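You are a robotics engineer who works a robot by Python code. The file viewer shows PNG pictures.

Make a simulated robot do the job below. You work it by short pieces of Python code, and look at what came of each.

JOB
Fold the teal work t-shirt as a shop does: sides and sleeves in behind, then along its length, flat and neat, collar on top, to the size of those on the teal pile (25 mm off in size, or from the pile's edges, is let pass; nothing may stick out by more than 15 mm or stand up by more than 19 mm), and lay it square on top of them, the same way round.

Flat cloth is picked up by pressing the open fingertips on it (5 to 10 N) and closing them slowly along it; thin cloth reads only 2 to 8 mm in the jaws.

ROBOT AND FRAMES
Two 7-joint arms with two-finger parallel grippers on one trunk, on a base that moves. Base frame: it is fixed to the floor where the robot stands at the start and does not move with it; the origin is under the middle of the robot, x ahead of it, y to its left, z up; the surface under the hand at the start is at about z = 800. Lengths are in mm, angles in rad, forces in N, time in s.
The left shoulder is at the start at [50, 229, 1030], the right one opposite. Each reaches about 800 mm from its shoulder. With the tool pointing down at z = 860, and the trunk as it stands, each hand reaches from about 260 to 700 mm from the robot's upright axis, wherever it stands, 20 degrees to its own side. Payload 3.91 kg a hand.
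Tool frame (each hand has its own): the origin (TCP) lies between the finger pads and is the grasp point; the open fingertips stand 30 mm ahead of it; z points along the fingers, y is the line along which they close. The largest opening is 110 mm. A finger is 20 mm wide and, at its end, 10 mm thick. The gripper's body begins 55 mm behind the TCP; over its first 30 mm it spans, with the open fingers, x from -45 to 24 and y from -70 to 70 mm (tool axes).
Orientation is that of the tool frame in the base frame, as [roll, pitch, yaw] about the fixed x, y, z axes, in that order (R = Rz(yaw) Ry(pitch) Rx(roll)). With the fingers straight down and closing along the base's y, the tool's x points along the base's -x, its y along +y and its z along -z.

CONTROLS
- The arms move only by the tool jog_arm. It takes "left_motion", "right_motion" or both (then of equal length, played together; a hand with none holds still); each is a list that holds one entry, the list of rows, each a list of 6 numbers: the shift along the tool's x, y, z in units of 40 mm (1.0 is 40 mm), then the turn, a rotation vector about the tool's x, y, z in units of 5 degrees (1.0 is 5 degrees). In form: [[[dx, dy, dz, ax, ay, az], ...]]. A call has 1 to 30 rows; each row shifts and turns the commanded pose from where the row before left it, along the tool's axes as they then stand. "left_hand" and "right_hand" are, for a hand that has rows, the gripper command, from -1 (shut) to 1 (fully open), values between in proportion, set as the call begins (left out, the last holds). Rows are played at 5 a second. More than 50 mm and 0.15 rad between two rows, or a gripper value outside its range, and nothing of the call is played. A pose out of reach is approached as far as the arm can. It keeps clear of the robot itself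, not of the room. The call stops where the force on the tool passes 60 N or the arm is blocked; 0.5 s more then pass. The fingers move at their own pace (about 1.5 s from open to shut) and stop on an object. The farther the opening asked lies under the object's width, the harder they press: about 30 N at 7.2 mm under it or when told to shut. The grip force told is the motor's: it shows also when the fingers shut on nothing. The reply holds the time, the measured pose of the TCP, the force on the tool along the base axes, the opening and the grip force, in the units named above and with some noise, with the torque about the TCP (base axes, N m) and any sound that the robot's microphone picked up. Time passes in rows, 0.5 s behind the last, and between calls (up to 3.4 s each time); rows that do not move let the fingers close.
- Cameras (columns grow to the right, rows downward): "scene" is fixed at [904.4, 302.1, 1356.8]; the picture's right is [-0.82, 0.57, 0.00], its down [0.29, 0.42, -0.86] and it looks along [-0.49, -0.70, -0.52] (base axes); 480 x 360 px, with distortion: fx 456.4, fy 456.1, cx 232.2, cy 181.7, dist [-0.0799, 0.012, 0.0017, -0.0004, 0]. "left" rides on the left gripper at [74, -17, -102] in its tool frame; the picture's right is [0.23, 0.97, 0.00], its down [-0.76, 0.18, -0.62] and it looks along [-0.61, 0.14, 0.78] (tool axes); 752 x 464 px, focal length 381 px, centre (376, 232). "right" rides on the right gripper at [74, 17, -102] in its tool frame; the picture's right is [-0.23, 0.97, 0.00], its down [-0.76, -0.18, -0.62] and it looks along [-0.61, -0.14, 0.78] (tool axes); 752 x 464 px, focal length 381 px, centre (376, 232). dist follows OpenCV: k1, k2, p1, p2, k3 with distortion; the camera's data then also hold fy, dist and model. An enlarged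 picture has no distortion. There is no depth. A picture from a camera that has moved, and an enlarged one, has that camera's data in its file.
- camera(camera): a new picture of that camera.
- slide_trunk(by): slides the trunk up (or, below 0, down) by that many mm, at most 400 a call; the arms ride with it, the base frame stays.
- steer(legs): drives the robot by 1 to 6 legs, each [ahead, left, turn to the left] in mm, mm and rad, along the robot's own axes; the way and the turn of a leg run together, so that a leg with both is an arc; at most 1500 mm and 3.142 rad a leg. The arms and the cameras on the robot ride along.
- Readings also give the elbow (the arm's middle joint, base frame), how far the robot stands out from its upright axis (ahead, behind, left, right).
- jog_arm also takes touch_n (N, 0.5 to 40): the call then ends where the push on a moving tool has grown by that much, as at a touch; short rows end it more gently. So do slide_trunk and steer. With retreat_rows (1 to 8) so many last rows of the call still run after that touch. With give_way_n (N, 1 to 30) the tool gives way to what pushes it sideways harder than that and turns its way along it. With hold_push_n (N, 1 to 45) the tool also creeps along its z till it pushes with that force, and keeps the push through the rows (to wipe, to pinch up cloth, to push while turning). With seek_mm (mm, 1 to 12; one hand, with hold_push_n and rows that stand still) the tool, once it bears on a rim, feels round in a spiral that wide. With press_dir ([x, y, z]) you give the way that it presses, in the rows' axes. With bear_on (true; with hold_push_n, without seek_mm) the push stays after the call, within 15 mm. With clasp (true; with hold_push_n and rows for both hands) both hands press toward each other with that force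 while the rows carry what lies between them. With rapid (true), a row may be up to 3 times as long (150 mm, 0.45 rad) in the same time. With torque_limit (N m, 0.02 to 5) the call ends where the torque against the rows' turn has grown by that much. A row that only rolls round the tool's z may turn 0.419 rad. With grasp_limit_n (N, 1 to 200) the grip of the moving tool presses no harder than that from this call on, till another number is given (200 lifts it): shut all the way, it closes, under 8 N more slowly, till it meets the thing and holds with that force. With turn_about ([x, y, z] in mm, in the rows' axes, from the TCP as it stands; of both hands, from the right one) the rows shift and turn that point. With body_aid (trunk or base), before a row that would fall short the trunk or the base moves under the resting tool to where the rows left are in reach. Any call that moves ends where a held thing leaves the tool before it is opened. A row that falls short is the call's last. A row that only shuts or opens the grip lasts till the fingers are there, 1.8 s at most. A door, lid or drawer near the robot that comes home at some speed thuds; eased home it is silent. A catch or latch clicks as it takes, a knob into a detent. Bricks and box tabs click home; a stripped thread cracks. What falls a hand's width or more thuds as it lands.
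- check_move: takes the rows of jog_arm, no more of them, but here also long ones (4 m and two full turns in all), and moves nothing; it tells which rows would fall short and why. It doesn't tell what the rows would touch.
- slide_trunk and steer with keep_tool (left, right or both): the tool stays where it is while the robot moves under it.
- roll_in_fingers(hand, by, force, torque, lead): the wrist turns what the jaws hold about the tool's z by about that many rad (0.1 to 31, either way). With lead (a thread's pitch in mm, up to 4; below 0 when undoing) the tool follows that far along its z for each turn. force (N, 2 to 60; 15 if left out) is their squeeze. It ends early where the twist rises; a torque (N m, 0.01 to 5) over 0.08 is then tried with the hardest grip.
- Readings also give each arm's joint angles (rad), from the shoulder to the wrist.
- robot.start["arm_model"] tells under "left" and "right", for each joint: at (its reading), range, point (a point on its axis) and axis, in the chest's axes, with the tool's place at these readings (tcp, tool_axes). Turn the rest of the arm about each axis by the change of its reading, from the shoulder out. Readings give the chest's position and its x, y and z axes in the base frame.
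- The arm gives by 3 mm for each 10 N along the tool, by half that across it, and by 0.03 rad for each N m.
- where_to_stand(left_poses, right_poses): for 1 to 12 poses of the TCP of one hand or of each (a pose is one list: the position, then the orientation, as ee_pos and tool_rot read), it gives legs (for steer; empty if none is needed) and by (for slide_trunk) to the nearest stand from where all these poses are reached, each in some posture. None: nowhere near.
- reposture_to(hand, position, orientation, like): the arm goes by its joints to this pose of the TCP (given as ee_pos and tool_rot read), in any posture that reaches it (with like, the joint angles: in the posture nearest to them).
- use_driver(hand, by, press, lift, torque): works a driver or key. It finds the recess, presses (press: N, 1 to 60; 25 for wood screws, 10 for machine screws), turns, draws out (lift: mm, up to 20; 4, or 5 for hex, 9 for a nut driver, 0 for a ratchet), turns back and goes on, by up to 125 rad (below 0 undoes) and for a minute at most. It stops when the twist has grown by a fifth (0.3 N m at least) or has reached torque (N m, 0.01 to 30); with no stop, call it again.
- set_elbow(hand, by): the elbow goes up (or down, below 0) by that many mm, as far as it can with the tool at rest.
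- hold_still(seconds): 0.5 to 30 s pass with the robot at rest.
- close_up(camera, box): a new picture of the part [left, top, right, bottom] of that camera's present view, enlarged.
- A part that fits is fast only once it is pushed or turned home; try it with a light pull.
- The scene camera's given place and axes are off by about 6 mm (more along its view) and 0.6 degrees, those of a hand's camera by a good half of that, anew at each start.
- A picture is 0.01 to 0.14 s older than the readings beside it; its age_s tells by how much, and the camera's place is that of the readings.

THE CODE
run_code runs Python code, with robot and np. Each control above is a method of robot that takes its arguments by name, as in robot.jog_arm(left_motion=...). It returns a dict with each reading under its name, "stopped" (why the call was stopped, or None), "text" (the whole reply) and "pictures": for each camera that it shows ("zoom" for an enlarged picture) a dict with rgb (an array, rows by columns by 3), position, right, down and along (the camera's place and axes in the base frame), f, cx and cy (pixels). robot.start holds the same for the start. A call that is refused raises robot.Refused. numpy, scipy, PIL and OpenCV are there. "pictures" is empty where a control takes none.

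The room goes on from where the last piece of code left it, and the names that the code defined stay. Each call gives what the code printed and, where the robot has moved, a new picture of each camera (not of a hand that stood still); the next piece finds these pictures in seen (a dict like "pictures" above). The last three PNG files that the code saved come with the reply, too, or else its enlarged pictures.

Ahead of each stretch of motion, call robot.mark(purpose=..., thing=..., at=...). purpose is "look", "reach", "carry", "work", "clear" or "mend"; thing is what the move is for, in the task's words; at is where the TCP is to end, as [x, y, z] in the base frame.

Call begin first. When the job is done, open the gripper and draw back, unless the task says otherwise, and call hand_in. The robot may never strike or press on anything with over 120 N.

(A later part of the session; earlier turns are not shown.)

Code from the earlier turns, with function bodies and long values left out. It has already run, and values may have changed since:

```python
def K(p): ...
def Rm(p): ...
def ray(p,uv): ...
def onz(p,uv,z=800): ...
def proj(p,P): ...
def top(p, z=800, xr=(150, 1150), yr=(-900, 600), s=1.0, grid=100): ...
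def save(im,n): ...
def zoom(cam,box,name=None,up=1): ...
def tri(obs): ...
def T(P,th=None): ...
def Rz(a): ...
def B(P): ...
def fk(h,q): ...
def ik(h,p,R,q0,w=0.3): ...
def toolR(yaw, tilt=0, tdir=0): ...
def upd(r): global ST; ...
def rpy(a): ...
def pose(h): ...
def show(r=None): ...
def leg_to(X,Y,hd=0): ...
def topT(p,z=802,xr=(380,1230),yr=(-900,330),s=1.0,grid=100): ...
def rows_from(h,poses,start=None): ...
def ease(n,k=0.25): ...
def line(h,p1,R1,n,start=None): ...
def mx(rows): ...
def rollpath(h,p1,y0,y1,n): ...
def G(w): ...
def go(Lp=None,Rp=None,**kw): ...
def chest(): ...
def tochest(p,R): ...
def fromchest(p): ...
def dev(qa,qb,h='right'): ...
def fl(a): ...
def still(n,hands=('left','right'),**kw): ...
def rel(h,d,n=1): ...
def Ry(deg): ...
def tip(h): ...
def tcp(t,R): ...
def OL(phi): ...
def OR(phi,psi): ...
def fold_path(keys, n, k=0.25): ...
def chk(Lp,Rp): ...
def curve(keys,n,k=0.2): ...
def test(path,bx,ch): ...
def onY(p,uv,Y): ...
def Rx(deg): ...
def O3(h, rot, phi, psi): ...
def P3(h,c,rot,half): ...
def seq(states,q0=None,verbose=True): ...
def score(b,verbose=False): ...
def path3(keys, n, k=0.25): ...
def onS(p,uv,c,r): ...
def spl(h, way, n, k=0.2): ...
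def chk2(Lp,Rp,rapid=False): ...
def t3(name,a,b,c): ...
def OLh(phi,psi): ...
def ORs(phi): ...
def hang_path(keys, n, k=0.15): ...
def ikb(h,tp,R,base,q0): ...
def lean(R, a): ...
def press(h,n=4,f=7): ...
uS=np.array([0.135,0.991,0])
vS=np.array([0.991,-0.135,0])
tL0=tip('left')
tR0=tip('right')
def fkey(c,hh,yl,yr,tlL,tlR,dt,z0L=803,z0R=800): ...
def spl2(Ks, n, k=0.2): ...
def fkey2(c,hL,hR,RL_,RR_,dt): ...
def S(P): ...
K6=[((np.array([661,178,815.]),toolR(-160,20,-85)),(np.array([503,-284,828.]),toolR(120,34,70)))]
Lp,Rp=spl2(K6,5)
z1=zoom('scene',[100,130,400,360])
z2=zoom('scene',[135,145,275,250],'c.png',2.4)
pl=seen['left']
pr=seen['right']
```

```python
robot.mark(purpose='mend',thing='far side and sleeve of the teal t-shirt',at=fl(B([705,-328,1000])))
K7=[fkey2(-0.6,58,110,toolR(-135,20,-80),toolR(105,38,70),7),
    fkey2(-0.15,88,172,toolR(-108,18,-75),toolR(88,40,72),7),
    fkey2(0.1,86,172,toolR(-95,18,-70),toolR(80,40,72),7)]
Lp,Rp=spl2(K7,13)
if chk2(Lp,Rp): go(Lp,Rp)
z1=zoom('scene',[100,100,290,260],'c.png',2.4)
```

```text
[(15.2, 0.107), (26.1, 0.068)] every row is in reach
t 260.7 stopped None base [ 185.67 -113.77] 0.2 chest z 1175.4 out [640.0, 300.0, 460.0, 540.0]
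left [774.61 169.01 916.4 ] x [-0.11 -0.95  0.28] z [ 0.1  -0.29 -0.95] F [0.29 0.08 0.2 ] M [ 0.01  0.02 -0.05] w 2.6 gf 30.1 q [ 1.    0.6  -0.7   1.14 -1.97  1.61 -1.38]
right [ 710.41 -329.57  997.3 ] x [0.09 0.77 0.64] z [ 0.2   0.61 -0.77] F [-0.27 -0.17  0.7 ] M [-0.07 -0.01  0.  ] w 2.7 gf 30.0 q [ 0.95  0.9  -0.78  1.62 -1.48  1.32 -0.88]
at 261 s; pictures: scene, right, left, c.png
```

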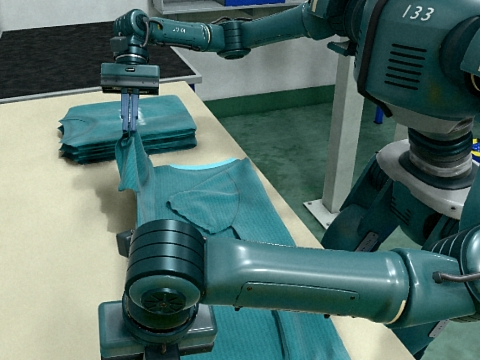

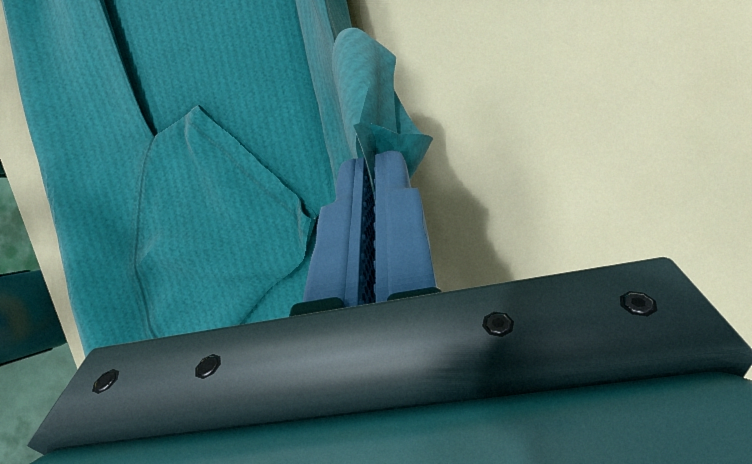

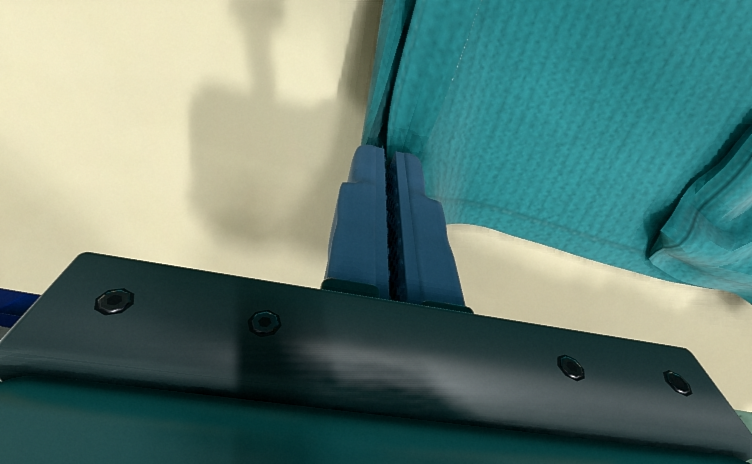

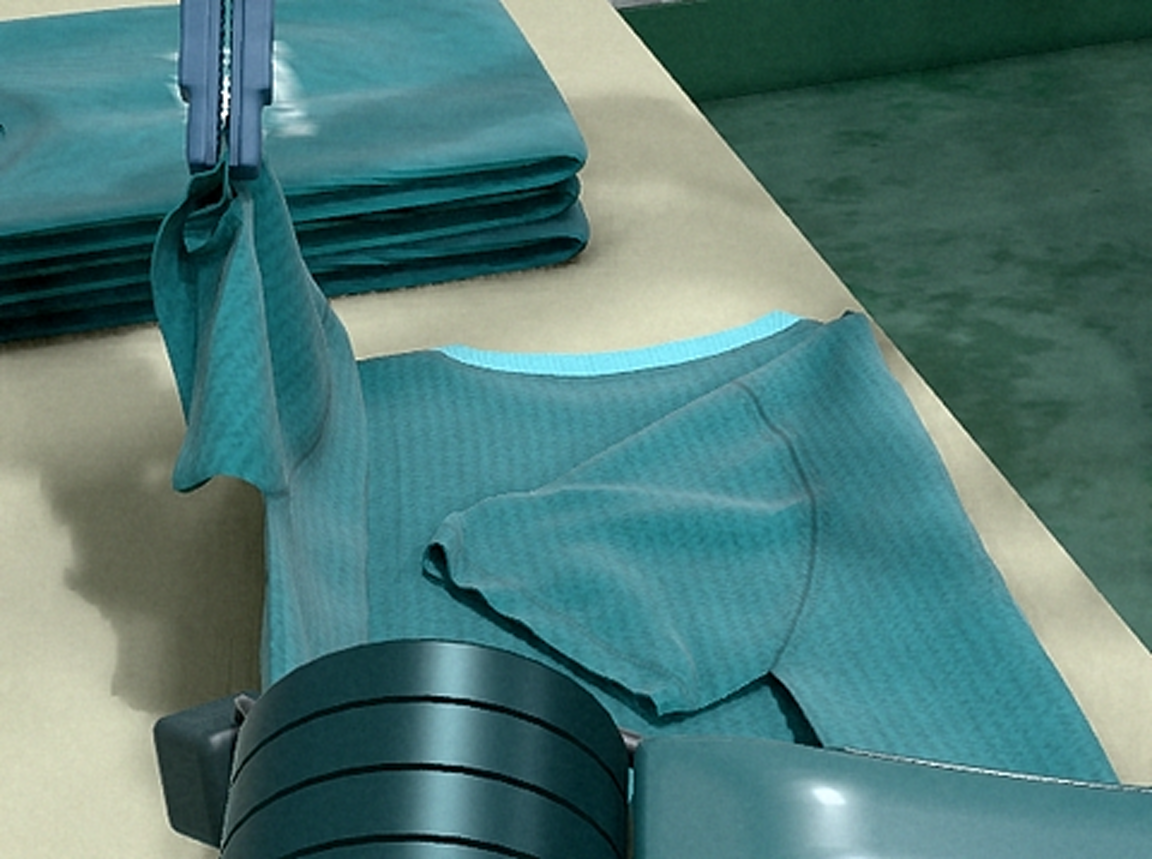

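```python
def fkey3(sL,hL,sR,hR,RL_,RR_,dt):
    pL=tL0-vS*(103-sL)+uS*dt;pL[2]=802+hL
    pR=tR0-vS*(194-sR)-uS*dt*0.5;pR[2]=802+hR
    return (pL,RL_),(pR,RR_)
robot.mark(purpose='work',thing='far side and sleeve of the teal t-shirt',at=fl(B([506,-302,852])))
K8=[fkey3(-22,84,-40,160,toolR(-112,18,-75),toolR(88,42,75),8),
    fkey3(-54,50,-100,98,toolR(-132,20,-80),toolR(98,42,75),8),
    fkey3(-82,24,-156,47,toolR(-150,20,-85),toolR(108,38,72),8),
    fkey3(-100,12,-188,25,toolR(-160,20,-85),toolR(114,34,70),7)]
Lp,Rp=spl2(K8,16)
if chk2(Lp,Rp): go(Lp,Rp)
z1=zoom('scene',[100,130,400,360])
save(topT(z1,z=804,xr=(380,850),yr=(-520,260),s=1.5,grid=50),'b.png')
z2=zoom('scene',[135,145,275,250],'c.png',2.4)
```

```text
[(12.6, 0.084), (22.5, 0.057)] every row is in reach
t 264.6 stopped None base [ 185.67 -113.77] 0.2 chest z 1175.2 out [520.0, 300.0, 530.0, 590.0]
left [663.76 184.78 842.2 ] x [-0.94 -0.33  0.09] z [ 0.03 -0.35 -0.94] F [0.19 0.05 0.8 ] M [-0.02 -0.01  0.04] w 2.6 gf 30.1 q [ 0.65  0.88 -0.71  1.52 -1.79  1.45 -2.42]
right [ 508.33 -303.15  853.8 ] x [-0.45  0.8   0.4 ] z [ 0.19  0.52 -0.83] F [0.07 0.12 0.7 ] M [-0.06  0.03 -0.06] w 2.7 gf 29.7 q [ 0.35  1.25 -0.88  2.27 -1.93  0.83 -1.15]
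at 265 s; pictures: scene, right, left, b.png, c.png
```

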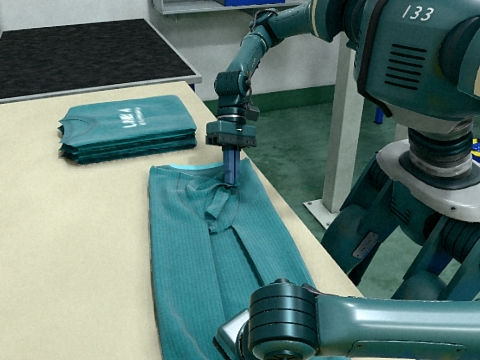

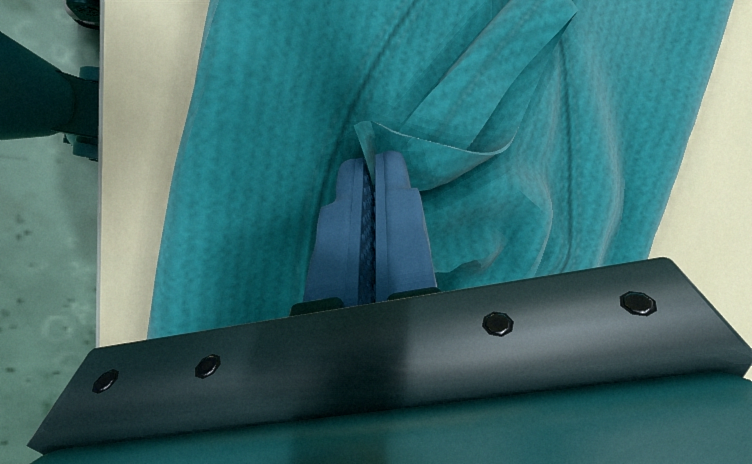

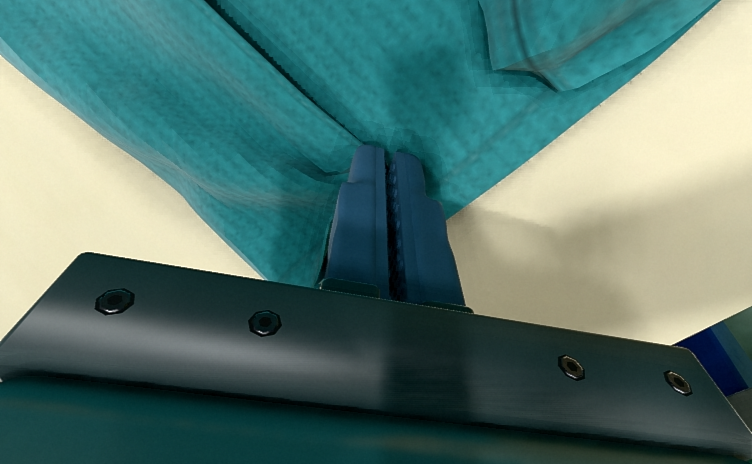

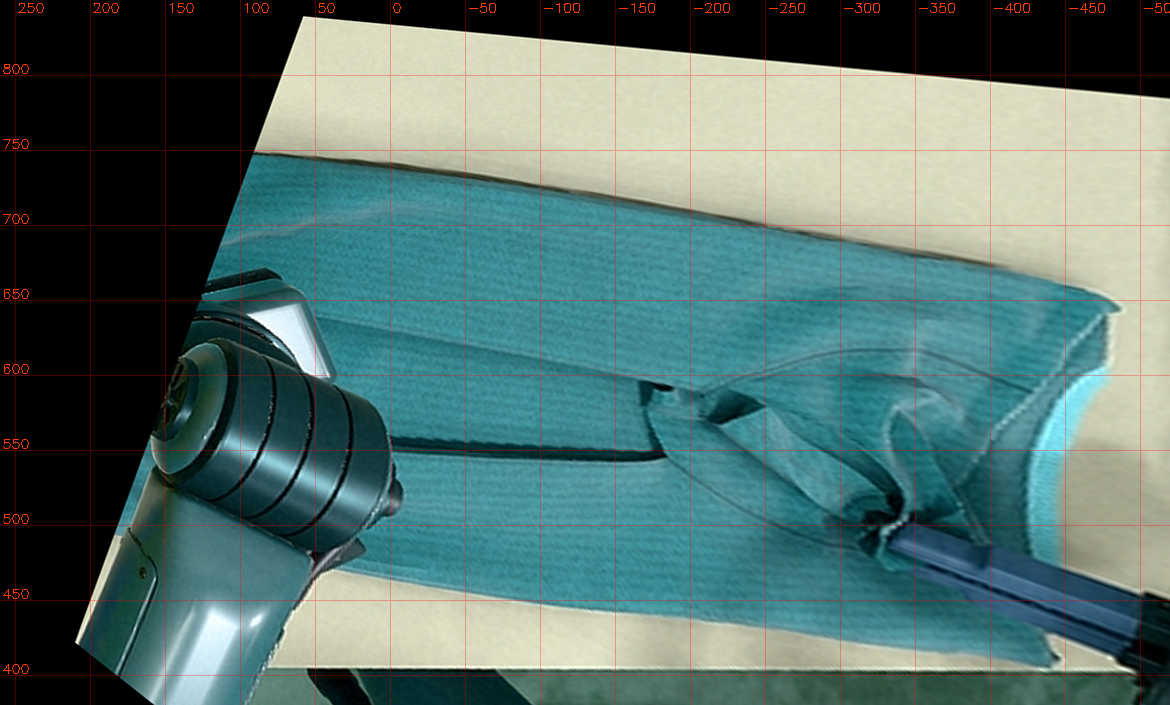

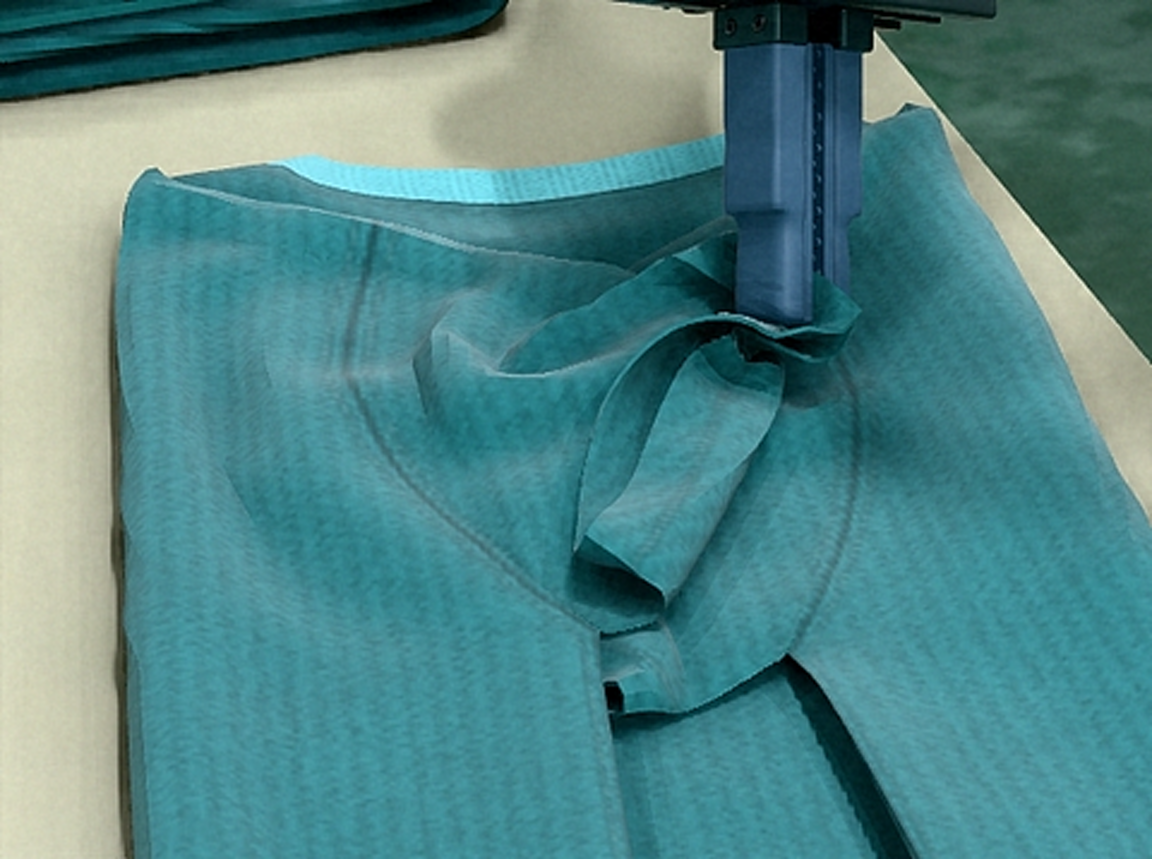

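```python
robot.mark(purpose='work',thing='far side and sleeve of the teal t-shirt',at=fl(B([500,-300,848])))
Lp,Rp=spl2([((np.array([662,176,810.]),toolR(-160,20,-85)),(np.array([506,-285,821.]),toolR(120,30,70)))],3)
go(Lp,Rp)
robot.mark(purpose='clear',thing='far side and sleeve of the teal t-shirt',at=fl(B([490,-300,900])))
still(2,left_hand=G(26),right_hand=G(34))
Lp,Rp=spl2([((np.array([662,188,835.]),toolR(-160,20,-85)),(np.array([498,-294,845.]),toolR(122,27,70))),
            ((np.array([640,200,868.]),toolR(-135,12,-85)),(np.array([495,-295,878.]),toolR(132,12,70)))],7)
if chk2(Lp,Rp): go(Lp,Rp)
z2=zoom('scene',[135,145,275,250],'c.png',2.4)
```

```text
t 265.8 stopped None base [ 185.67 -113.77] 0.2 chest z 1175.2 out [520.0, 300.0, 530.0, 580.0]
left [661.31 186.62 838.9 ] x [-0.94 -0.33  0.08] z [ 0.03 -0.34 -0.94] F [ 0.37 -0.21  1.5 ] M [-0.02 -0.04  0.04] w 2.6 gf 30.4 q [ 0.64  0.89 -0.71  1.53 -1.8   1.44 -2.42]
right [ 500.68 -299.16  846.6 ] x [-0.53  0.78  0.32] z [ 0.17  0.47 -0.86] F [-0.51 -0.03  0.6 ] M [-0.02 -0.06 -0.07] w 2.7 gf 30.2 q [ 0.36  1.22 -0.91  2.29 -2.02  0.91 -1.17]
t 266.8 stopped None base [ 185.67 -113.77] 0.2 chest z 1175.2 out [520.0, 300.0, 530.0, 580.0]
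left [660.17 187.05 838.6 ] x [-0.94 -0.33  0.08] z [ 0.03 -0.34 -0.94] F [-0.12  0.07  0.7 ] M [-0.   -0.02  0.  ] w 25.7 gf 0.1 q [ 0.64  0.89 -0.71  1.54 -1.8   1.44 -2.42]
right [ 500.46 -299.11  846.5 ] x [-0.53  0.78  0.32] z [ 0.17  0.47 -0.86] F [-0.56 -0.25  0.6 ] M [-0.03 -0.04 -0.04] w 33.8 gf 0.0 q [ 0.36  1.22 -0.91  2.29 -2.02  0.91 -1.17]
[(17.4, 0.096), (17.3, 0.066)] every row is in reach
t 268.8 stopped None base [ 185.67 -113.77] 0.2 chest z 1175.6 out [510.0, 300.0, 550.0, 560.0]
left [640.09 205.79 897.3 ] x [-0.71 -0.69  0.13] z [ 0.02 -0.21 -0.98] F [0.17 0.15 0.3 ] M [ 0.02  0.01 -0.01] w 25.7 gf 0.1 q [ 0.7   0.98 -0.69  1.71 -1.82  1.61 -1.85]
right [ 492.87 -300.15  907.7 ] x [-0.67  0.73  0.1 ] z [ 0.07  0.19 -0.98] F [-0.34 -0.29  0.7 ] M [ 0.   -0.04 -0.01] w 33.8 gf 0.1 q [ 0.68  1.07 -0.95  2.41 -1.96  1.51 -1.12]
at 269 s; pictures: scene, right, left, c.png
```

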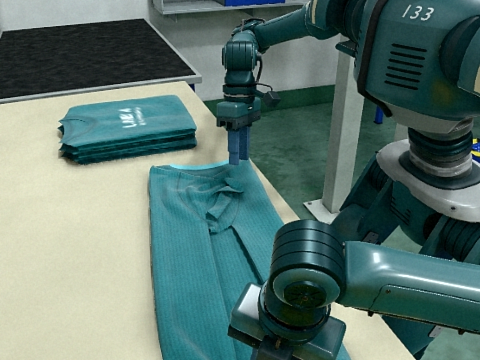

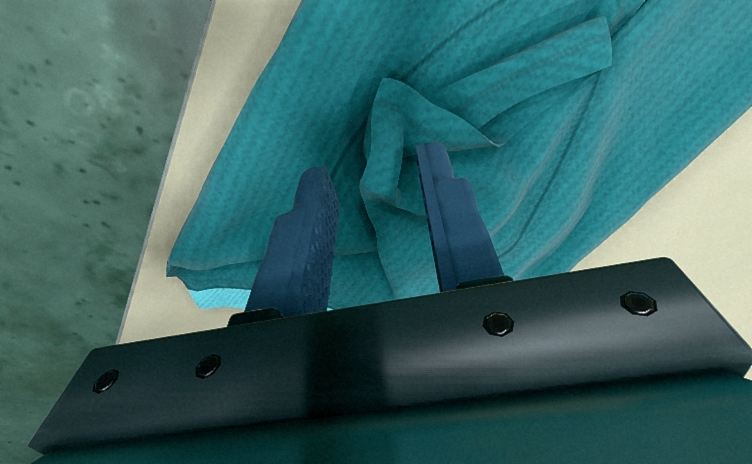

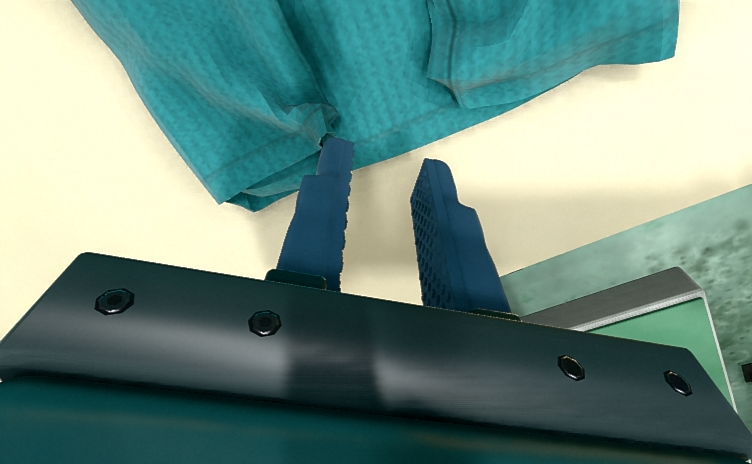

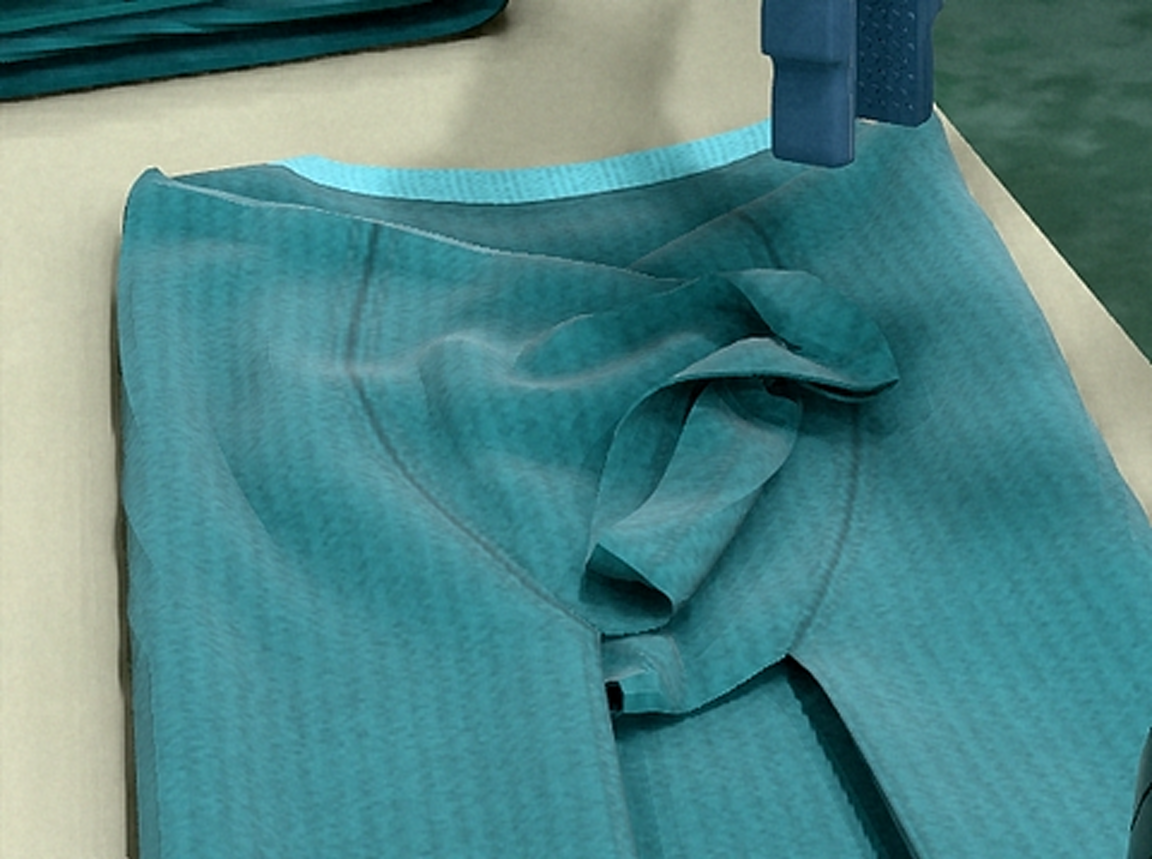

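```python
pl=seen['left'];pr=seen['right'];ps=seen['scene']
zr=zoom('right',[320,0,660,300],'c.png',1.5)
zl=zoom('left',[170,0,700,240],'b.png',1.6)
save(np.hstack([topT(z2,z=820,xr=(420,700),yr=(-440,-130),s=2.4,grid=50),topT(pr,z=820,xr=(420,700),yr=(-440,-130),s=2.4,grid=50)]),'a.png')
def px(z,uv,up): return np.array(uv)/up
for n,a,b in [('tip',(897,380),(385,78)),('lower corner',(597,545),(611,66)),('roll end',(675,605),(604,17)),('front cuff apex',(668,382),(505,143)),('top edge kink',(735,272),(365,195))]:
    x,e=tri([(z2,np.array(a)/2.4),(pr,b)]);print(n,T(x),e)
```

```text
tip [ 489.48 -262.24  826.75] [3.7, 3.7]
lower corner [ 588.7  -206.51  833.04] [1.9, 1.9]
roll end [ 574.97 -189.44  823.16] [2.5, 2.5]
front cuff apex [ 554.3  -260.18  842.79] [4.1, 4.1]
top edge kink [ 510.91 -321.21  830.61] [0.1, 0.1]
at 269 s; pictures: c.png, b.png, a.png
```

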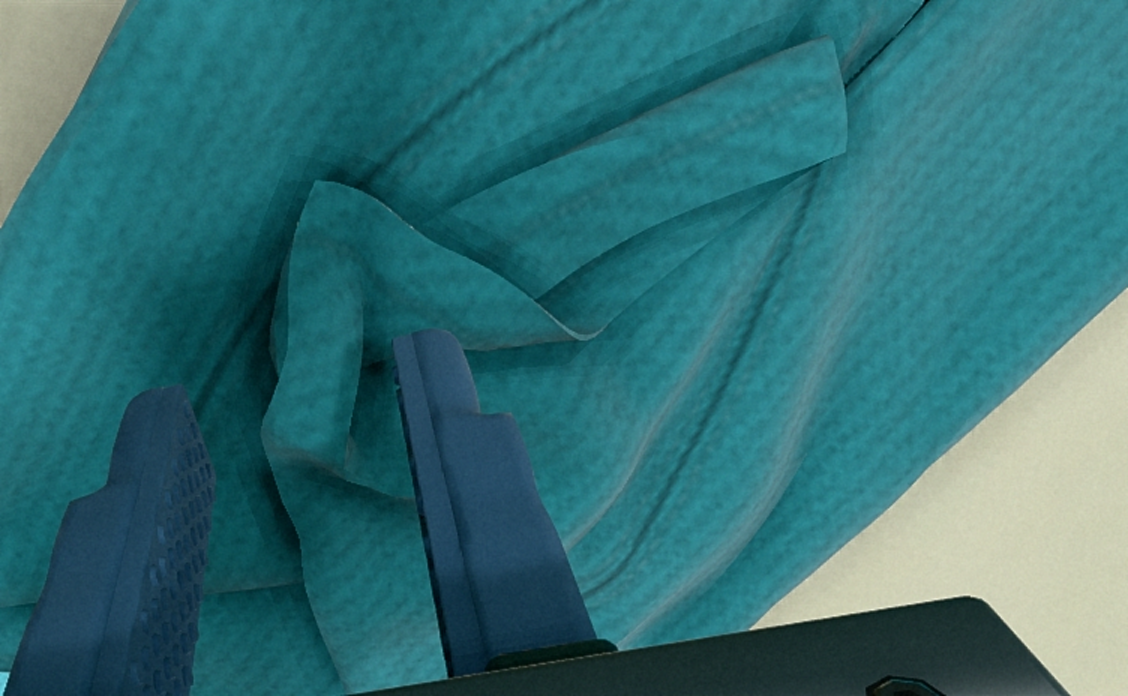

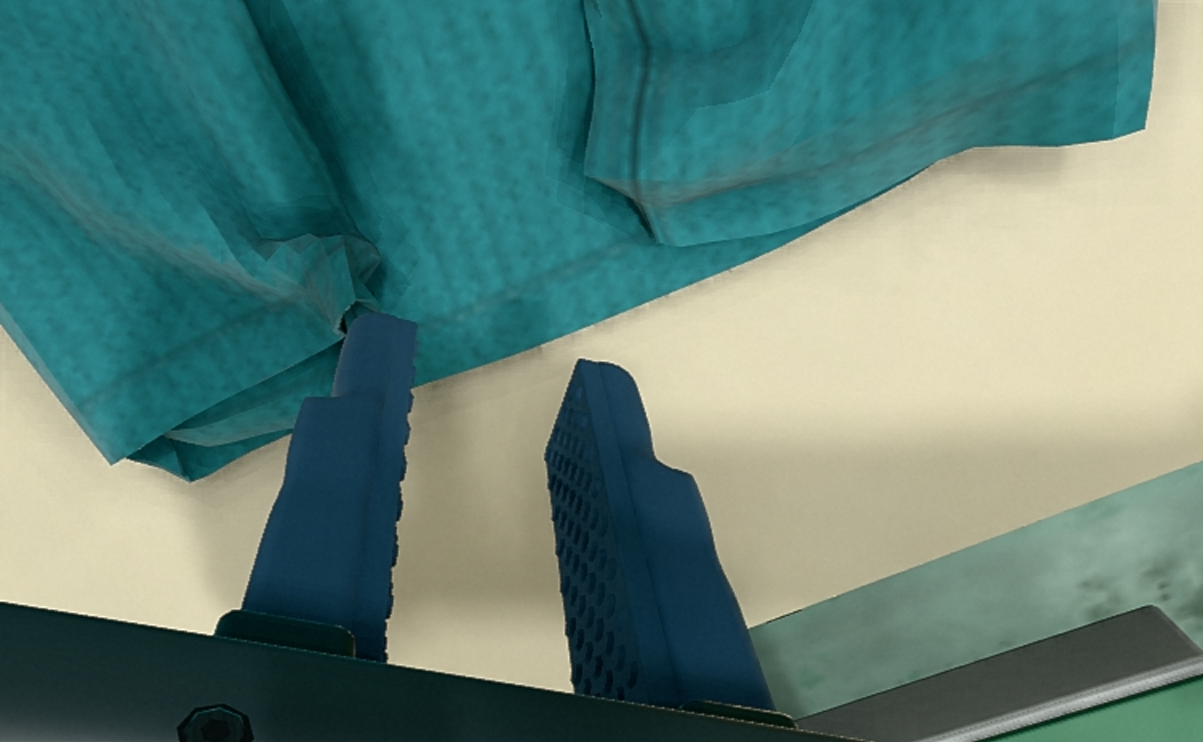

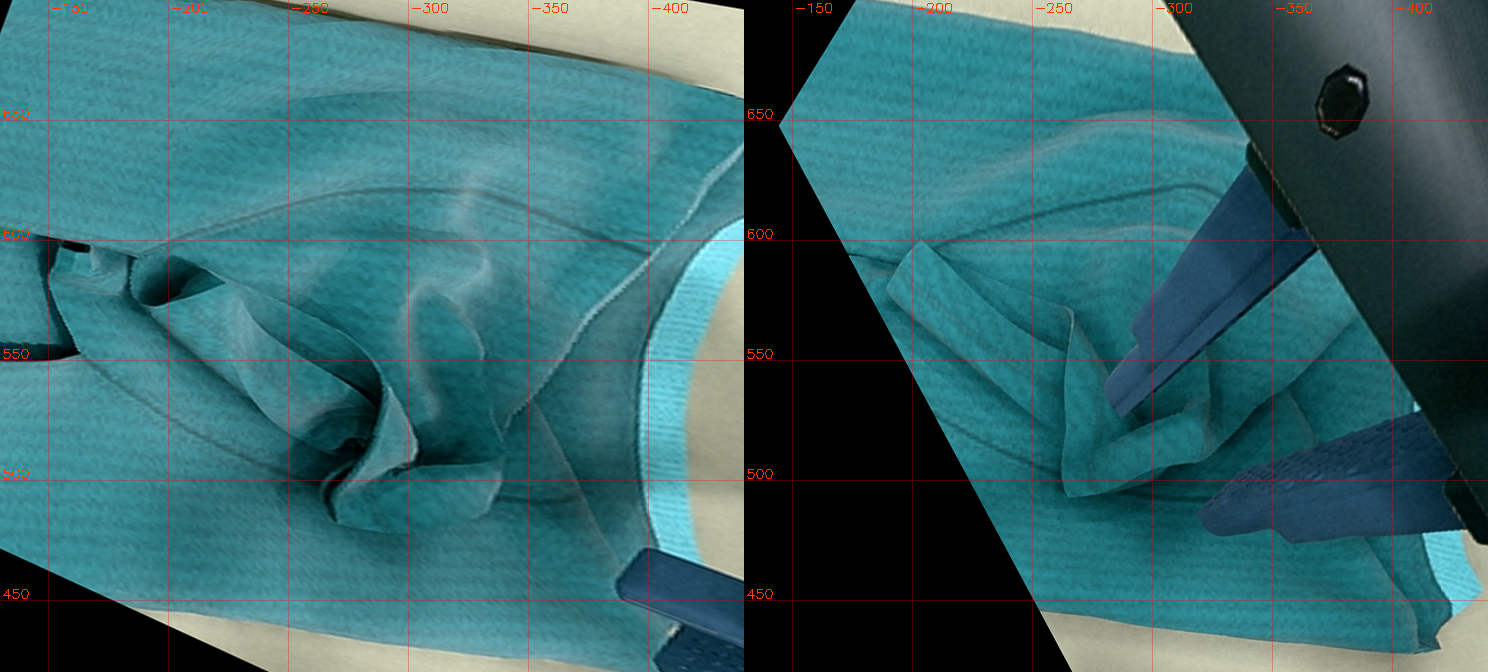

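```python
save(topT(pl,z=808,xr=(470,800),yr=(20,260),s=3,grid=50),'b.png')
dd=np.array([-0.766,0.643,0]);ee=np.array([0.643,0.766,0])
def ed(e,d,z): return e*ee+d*dd+[0,0,z]
Rw=toolR(138)
robot.mark(purpose='mend',thing='folded-back far cuff of the teal t-shirt',at=fl(B(ed(180,-538,850))))
Rp=spl('right',[(ed(150,-600,868),toolR(136,5,70)),(ed(180,-622,845),Rw),(ed(181,-618,820),Rw)],9)
if chk2(None,Rp):
    go(None,Rp,right_hand=G(40))
    Rp=spl('right',[(ed(181,-580,818.5),Rw),(ed(179,-540,818),Rw)],9)
    if chk2(None,Rp): go(None,Rp)
z2=zoom('scene',[135,145,275,250],'c.png',2.4)
```

```text
[(20.5, 0.036)] every row is in reach
t 270.9 stopped None base [ 185.67 -113.77] 0.2 chest z 1175.6 out [510.0, 300.0, 550.0, 480.0]
left [640.2  205.41 897.  ] x [-0.71 -0.69  0.13] z [ 0.02 -0.21 -0.98] F [0.17 0.15 0.3 ] M [ 0.02  0.01 -0.01] w 25.7 gf 0.0 q [ 0.7   0.98 -0.69  1.71 -1.82  1.61 -1.85]
right [ 590.39 -259.15  849.9 ] x [-0.74  0.67  0.  ] z [-0. -0. -1.] F [-0.19 -0.05  0.6 ] M [-0.02 -0.03  0.  ] w 39.8 gf 0.1 q [ 0.86  0.66 -1.15  1.9  -2.1   1.69 -1.32]
[(10.1, 0.001)] every row is in reach
t 273.0 stopped None base [ 185.67 -113.77] 0.2 chest z 1175.6 out [510.0, 300.0, 550.0, 450.0]
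left [640.07 205.48 897.  ] x [-0.71 -0.69  0.13] z [ 0.02 -0.21 -0.98] F [0.29 0.08 0.1 ] M [ 0.02  0.03 -0.01] w 25.7 gf 0.0 q [ 0.7   0.98 -0.69  1.71 -1.82  1.61 -1.85]
right [ 528.25 -210.65  848.1 ] x [-0.74  0.67  0.  ] z [-0. -0. -1.] F [-0.24 -0.27  0.1 ] M [ 0.   -0.05  0.  ] w 39.8 gf 0.1 q [ 0.81  0.58 -1.22  2.06 -2.17  1.75 -1.09]
at 273 s; pictures: scene, right, b.png, c.png
```

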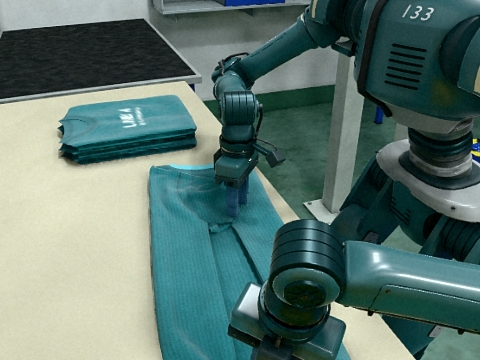

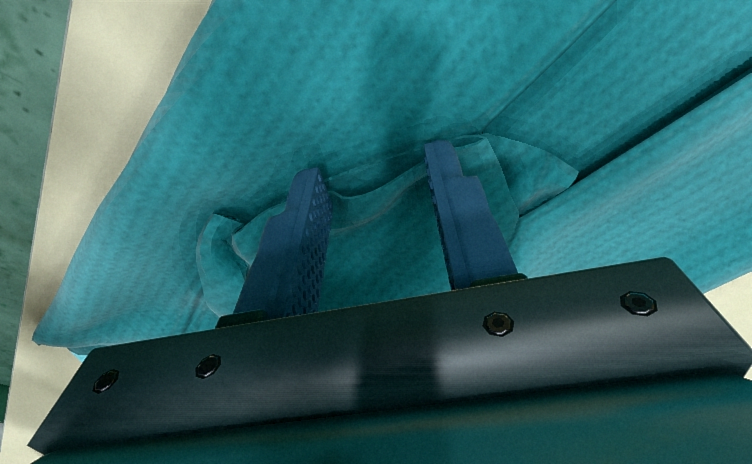

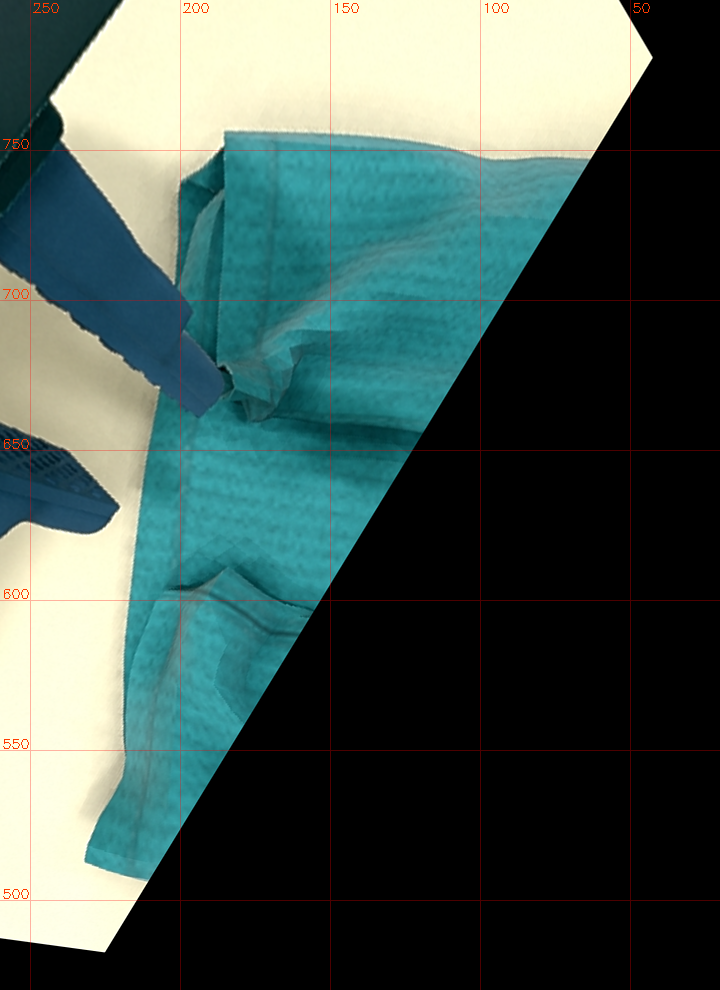

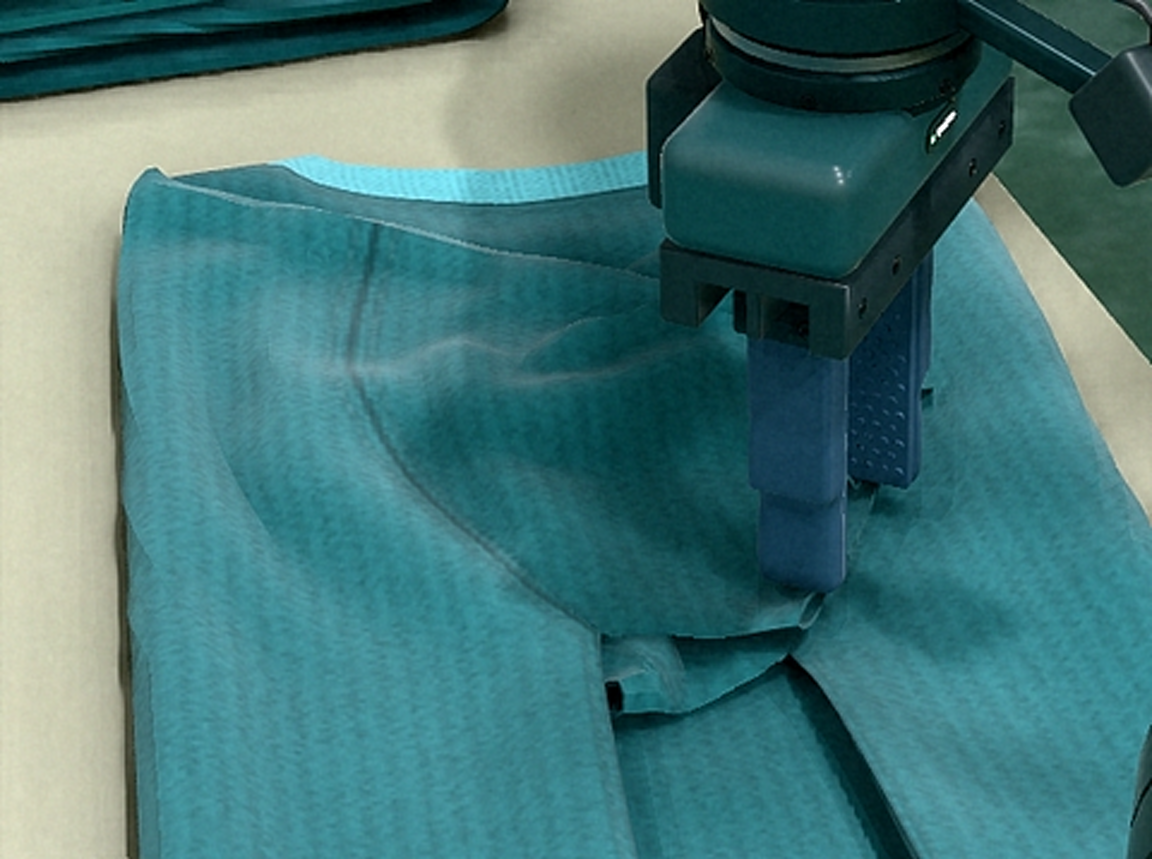

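```python
robot.mark(purpose='mend',thing='bunched far sleeve tip of the teal t-shirt',at=fl(B([490,-285,895])))
Rp=spl('right',[([524,-208,842],Rw),([492,-285,868],toolR(130))],7)
if chk2(None,Rp): go(None,Rp,right_hand=G(24))
z2=zoom('scene',[135,145,275,250],'c.png',2.4)
pr=robot.camera(camera='right')['pictures']['right']
zr=zoom('right',[320,0,660,300],'b.png',1.5)
save(np.hstack([topT(z2,z=820,xr=(420,700),yr=(-440,-130),s=2.4,grid=50),topT(pr,z=820,xr=(420,700),yr=(-440,-130),s=2.4,grid=50)]),'a.png')
```

```text
[(26.4, 0.029)] every row is in reach
t 274.8 stopped None base [ 185.67 -113.77] 0.2 chest z 1174.5 out [510.0, 300.0, 550.0, 530.0]
left [640.05 205.57 897.  ] x [-0.71 -0.69  0.13] z [ 0.02 -0.21 -0.98] F [-0.05  0.19  0.3 ] M [ 0.01 -0.02 -0.01] w 25.7 gf 0.0 q [ 0.7   0.98 -0.69  1.71 -1.82  1.61 -1.85]
right [ 491.24 -284.77  897.9 ] x [-0.64  0.77  0.  ] z [ 0.  0. -1.] F [-0.68 -0.18  0.5 ] M [-0.01 -0.09  0.  ] w 23.8 gf 0.1 q [ 0.9   0.9  -1.2   2.34 -1.99  1.72 -0.93]
at 275 s; pictures: scene, right, c.png, b.png, a.png
```

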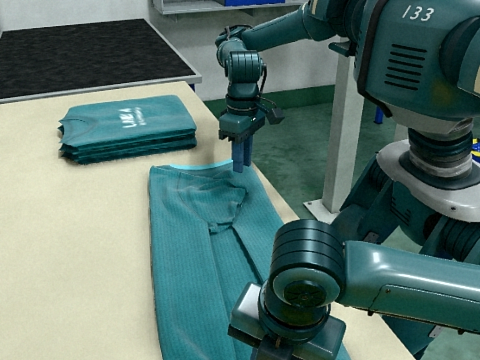

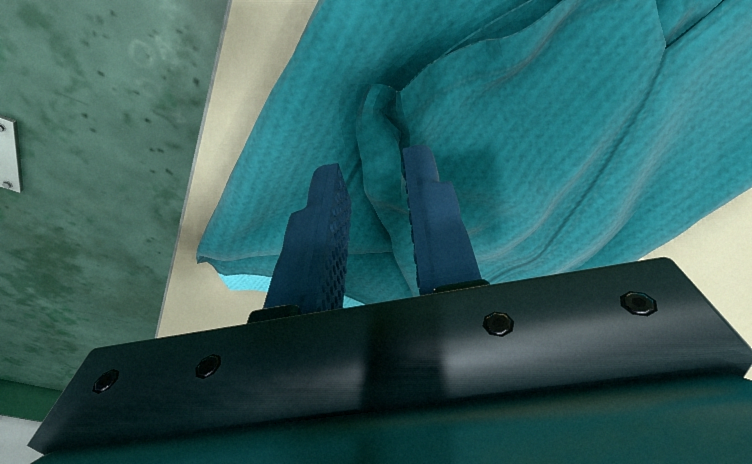

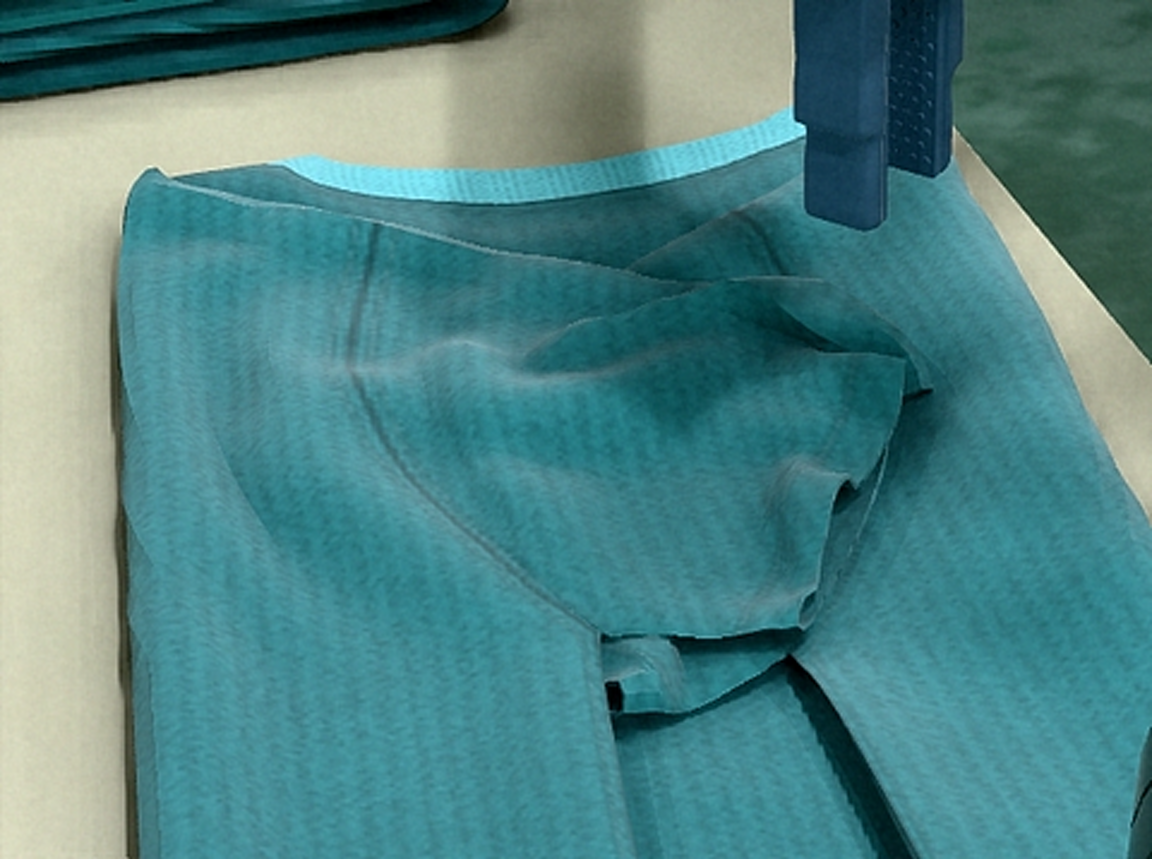

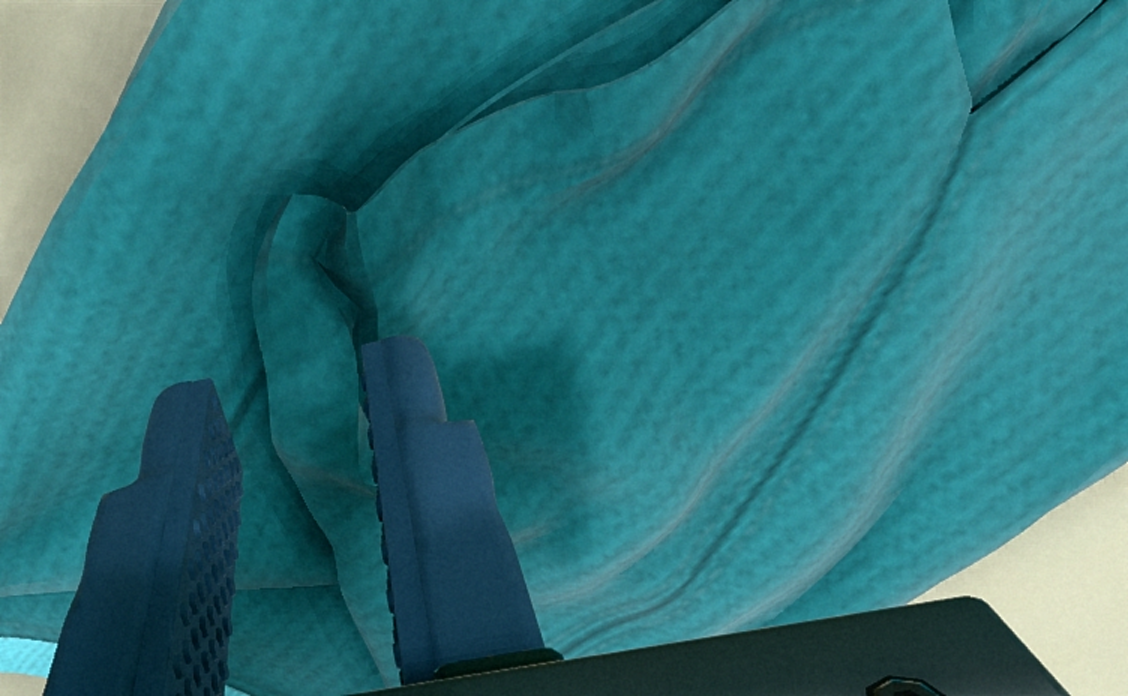

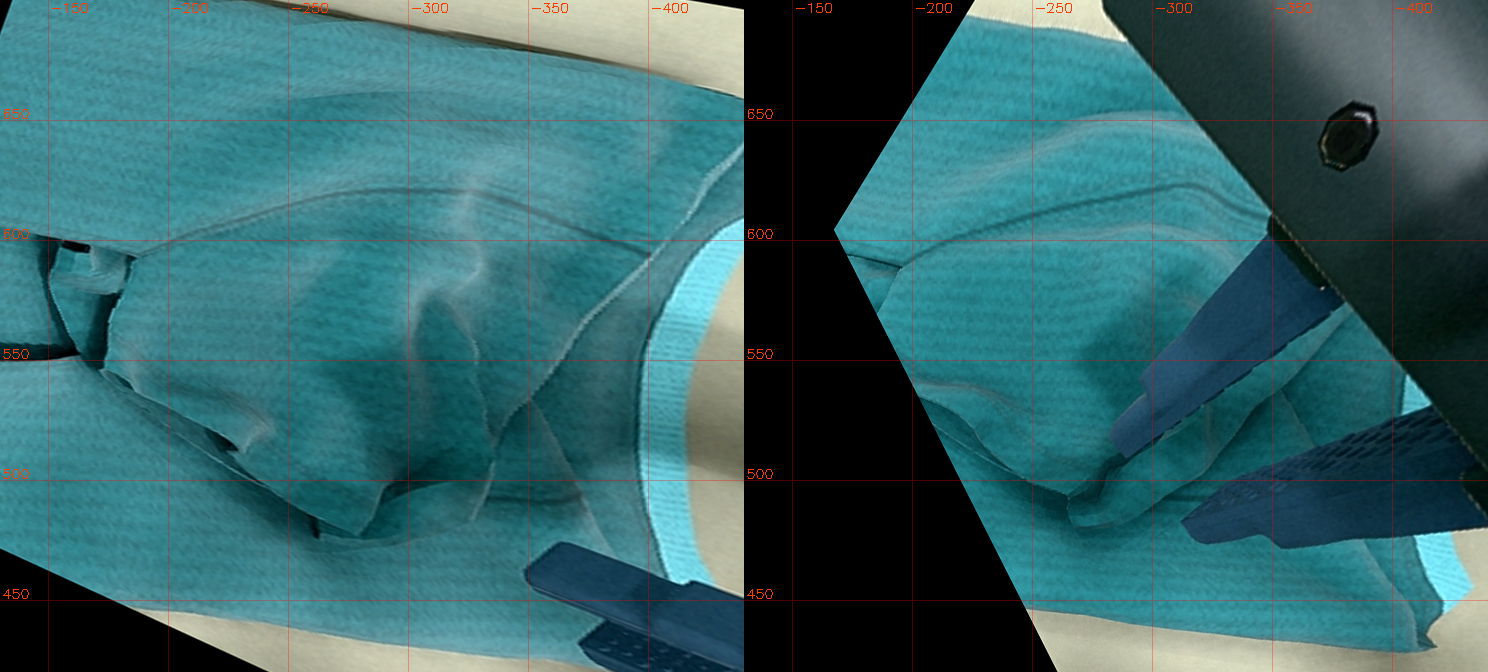

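```python
robot.mark(purpose='mend',thing='bunched far sleeve tip of the teal t-shirt',at=fl(B([490,-283,835])))
Rw=toolR(133);e2=np.array([np.cos(np.radians(43)),np.sin(np.radians(43)),0])
go(None,spl('right',[([500,-274,838],Rw),([500,-274,805.5],Rw)],6))
press('right',2,4)
for w in (33,42,50):
    upd(robot.jog_arm(right_motion=[rel('right',-e2*4.3)],right_hand=G(w),hold_push_n=4))
show()
z2=zoom('scene',[135,145,275,250],'c.png',2.4)
```

```text
t 276.4 stopped None base [ 185.67 -113.77] 0.2 chest z 1174.6 out [510.0, 300.0, 550.0, 510.0]
left [640.05 205.57 897.1 ] x [-0.71 -0.69  0.13] z [ 0.02 -0.21 -0.98] F [0.02 0.32 0.3 ] M [ 0.   -0.01  0.  ] w 25.7 gf 0.1 q [ 0.7   0.98 -0.69  1.71 -1.82  1.61 -1.85]
right [ 500.69 -273.83  835.5 ] x [-0.68  0.73 -0.  ] z [-0. -0. -1.] F [-0.46 -0.22  3.3 ] M [-0.   -0.02  0.  ] w 23.8 gf 0.0 q [ 0.82  0.83 -1.3   2.21 -2.15  1.61 -1.03]
t 277.0 stopped None base [ 185.67 -113.77] 0.2 chest z 1174.5 out [510.0, 300.0, 550.0, 510.0]
left [640.05 205.57 896.9 ] x [-0.71 -0.69  0.13] z [ 0.02 -0.21 -0.98] F [0.21 0.37 0.4 ] M [-0.01  0.02 -0.01] w 25.7 gf 0.0 q [ 0.7   0.98 -0.69  1.71 -1.82  1.61 -1.85]
right [ 500.69 -273.83  835.6 ] x [-0.68  0.73 -0.  ] z [-0. -0. -1.] F [-0.41 -0.42  3.1 ] M [ 0.   -0.04 -0.01] w 23.8 gf 0.0 q [ 0.82  0.83 -1.3   2.21 -2.15  1.61 -1.02]
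t 279.5 stopped None base [ 185.67 -113.77] 0.2 chest z 1174.5 out [510.0, 300.0, 550.0, 520.0]
left [640.12 205.7  896.9 ] x [-0.71 -0.69  0.13] z [ 0.02 -0.21 -0.98] F [0.1  0.03 0.3 ] M [0.04 0.   0.  ] w 25.7 gf 0.0 q [ 0.7   0.98 -0.69  1.71 -1.82  1.61 -1.85]
right [ 491.03 -282.76  834.8 ] x [-0.68  0.73 -0.  ] z [ 0. -0. -1.] F [0.67 1.   3.  ] M [ 0.06 -0.1  -0.01] w 50.0 gf 0.4 q [ 0.8   0.88 -1.31  2.25 -2.16  1.59 -1.02]
at 280 s; pictures: scene, right, c.png
```

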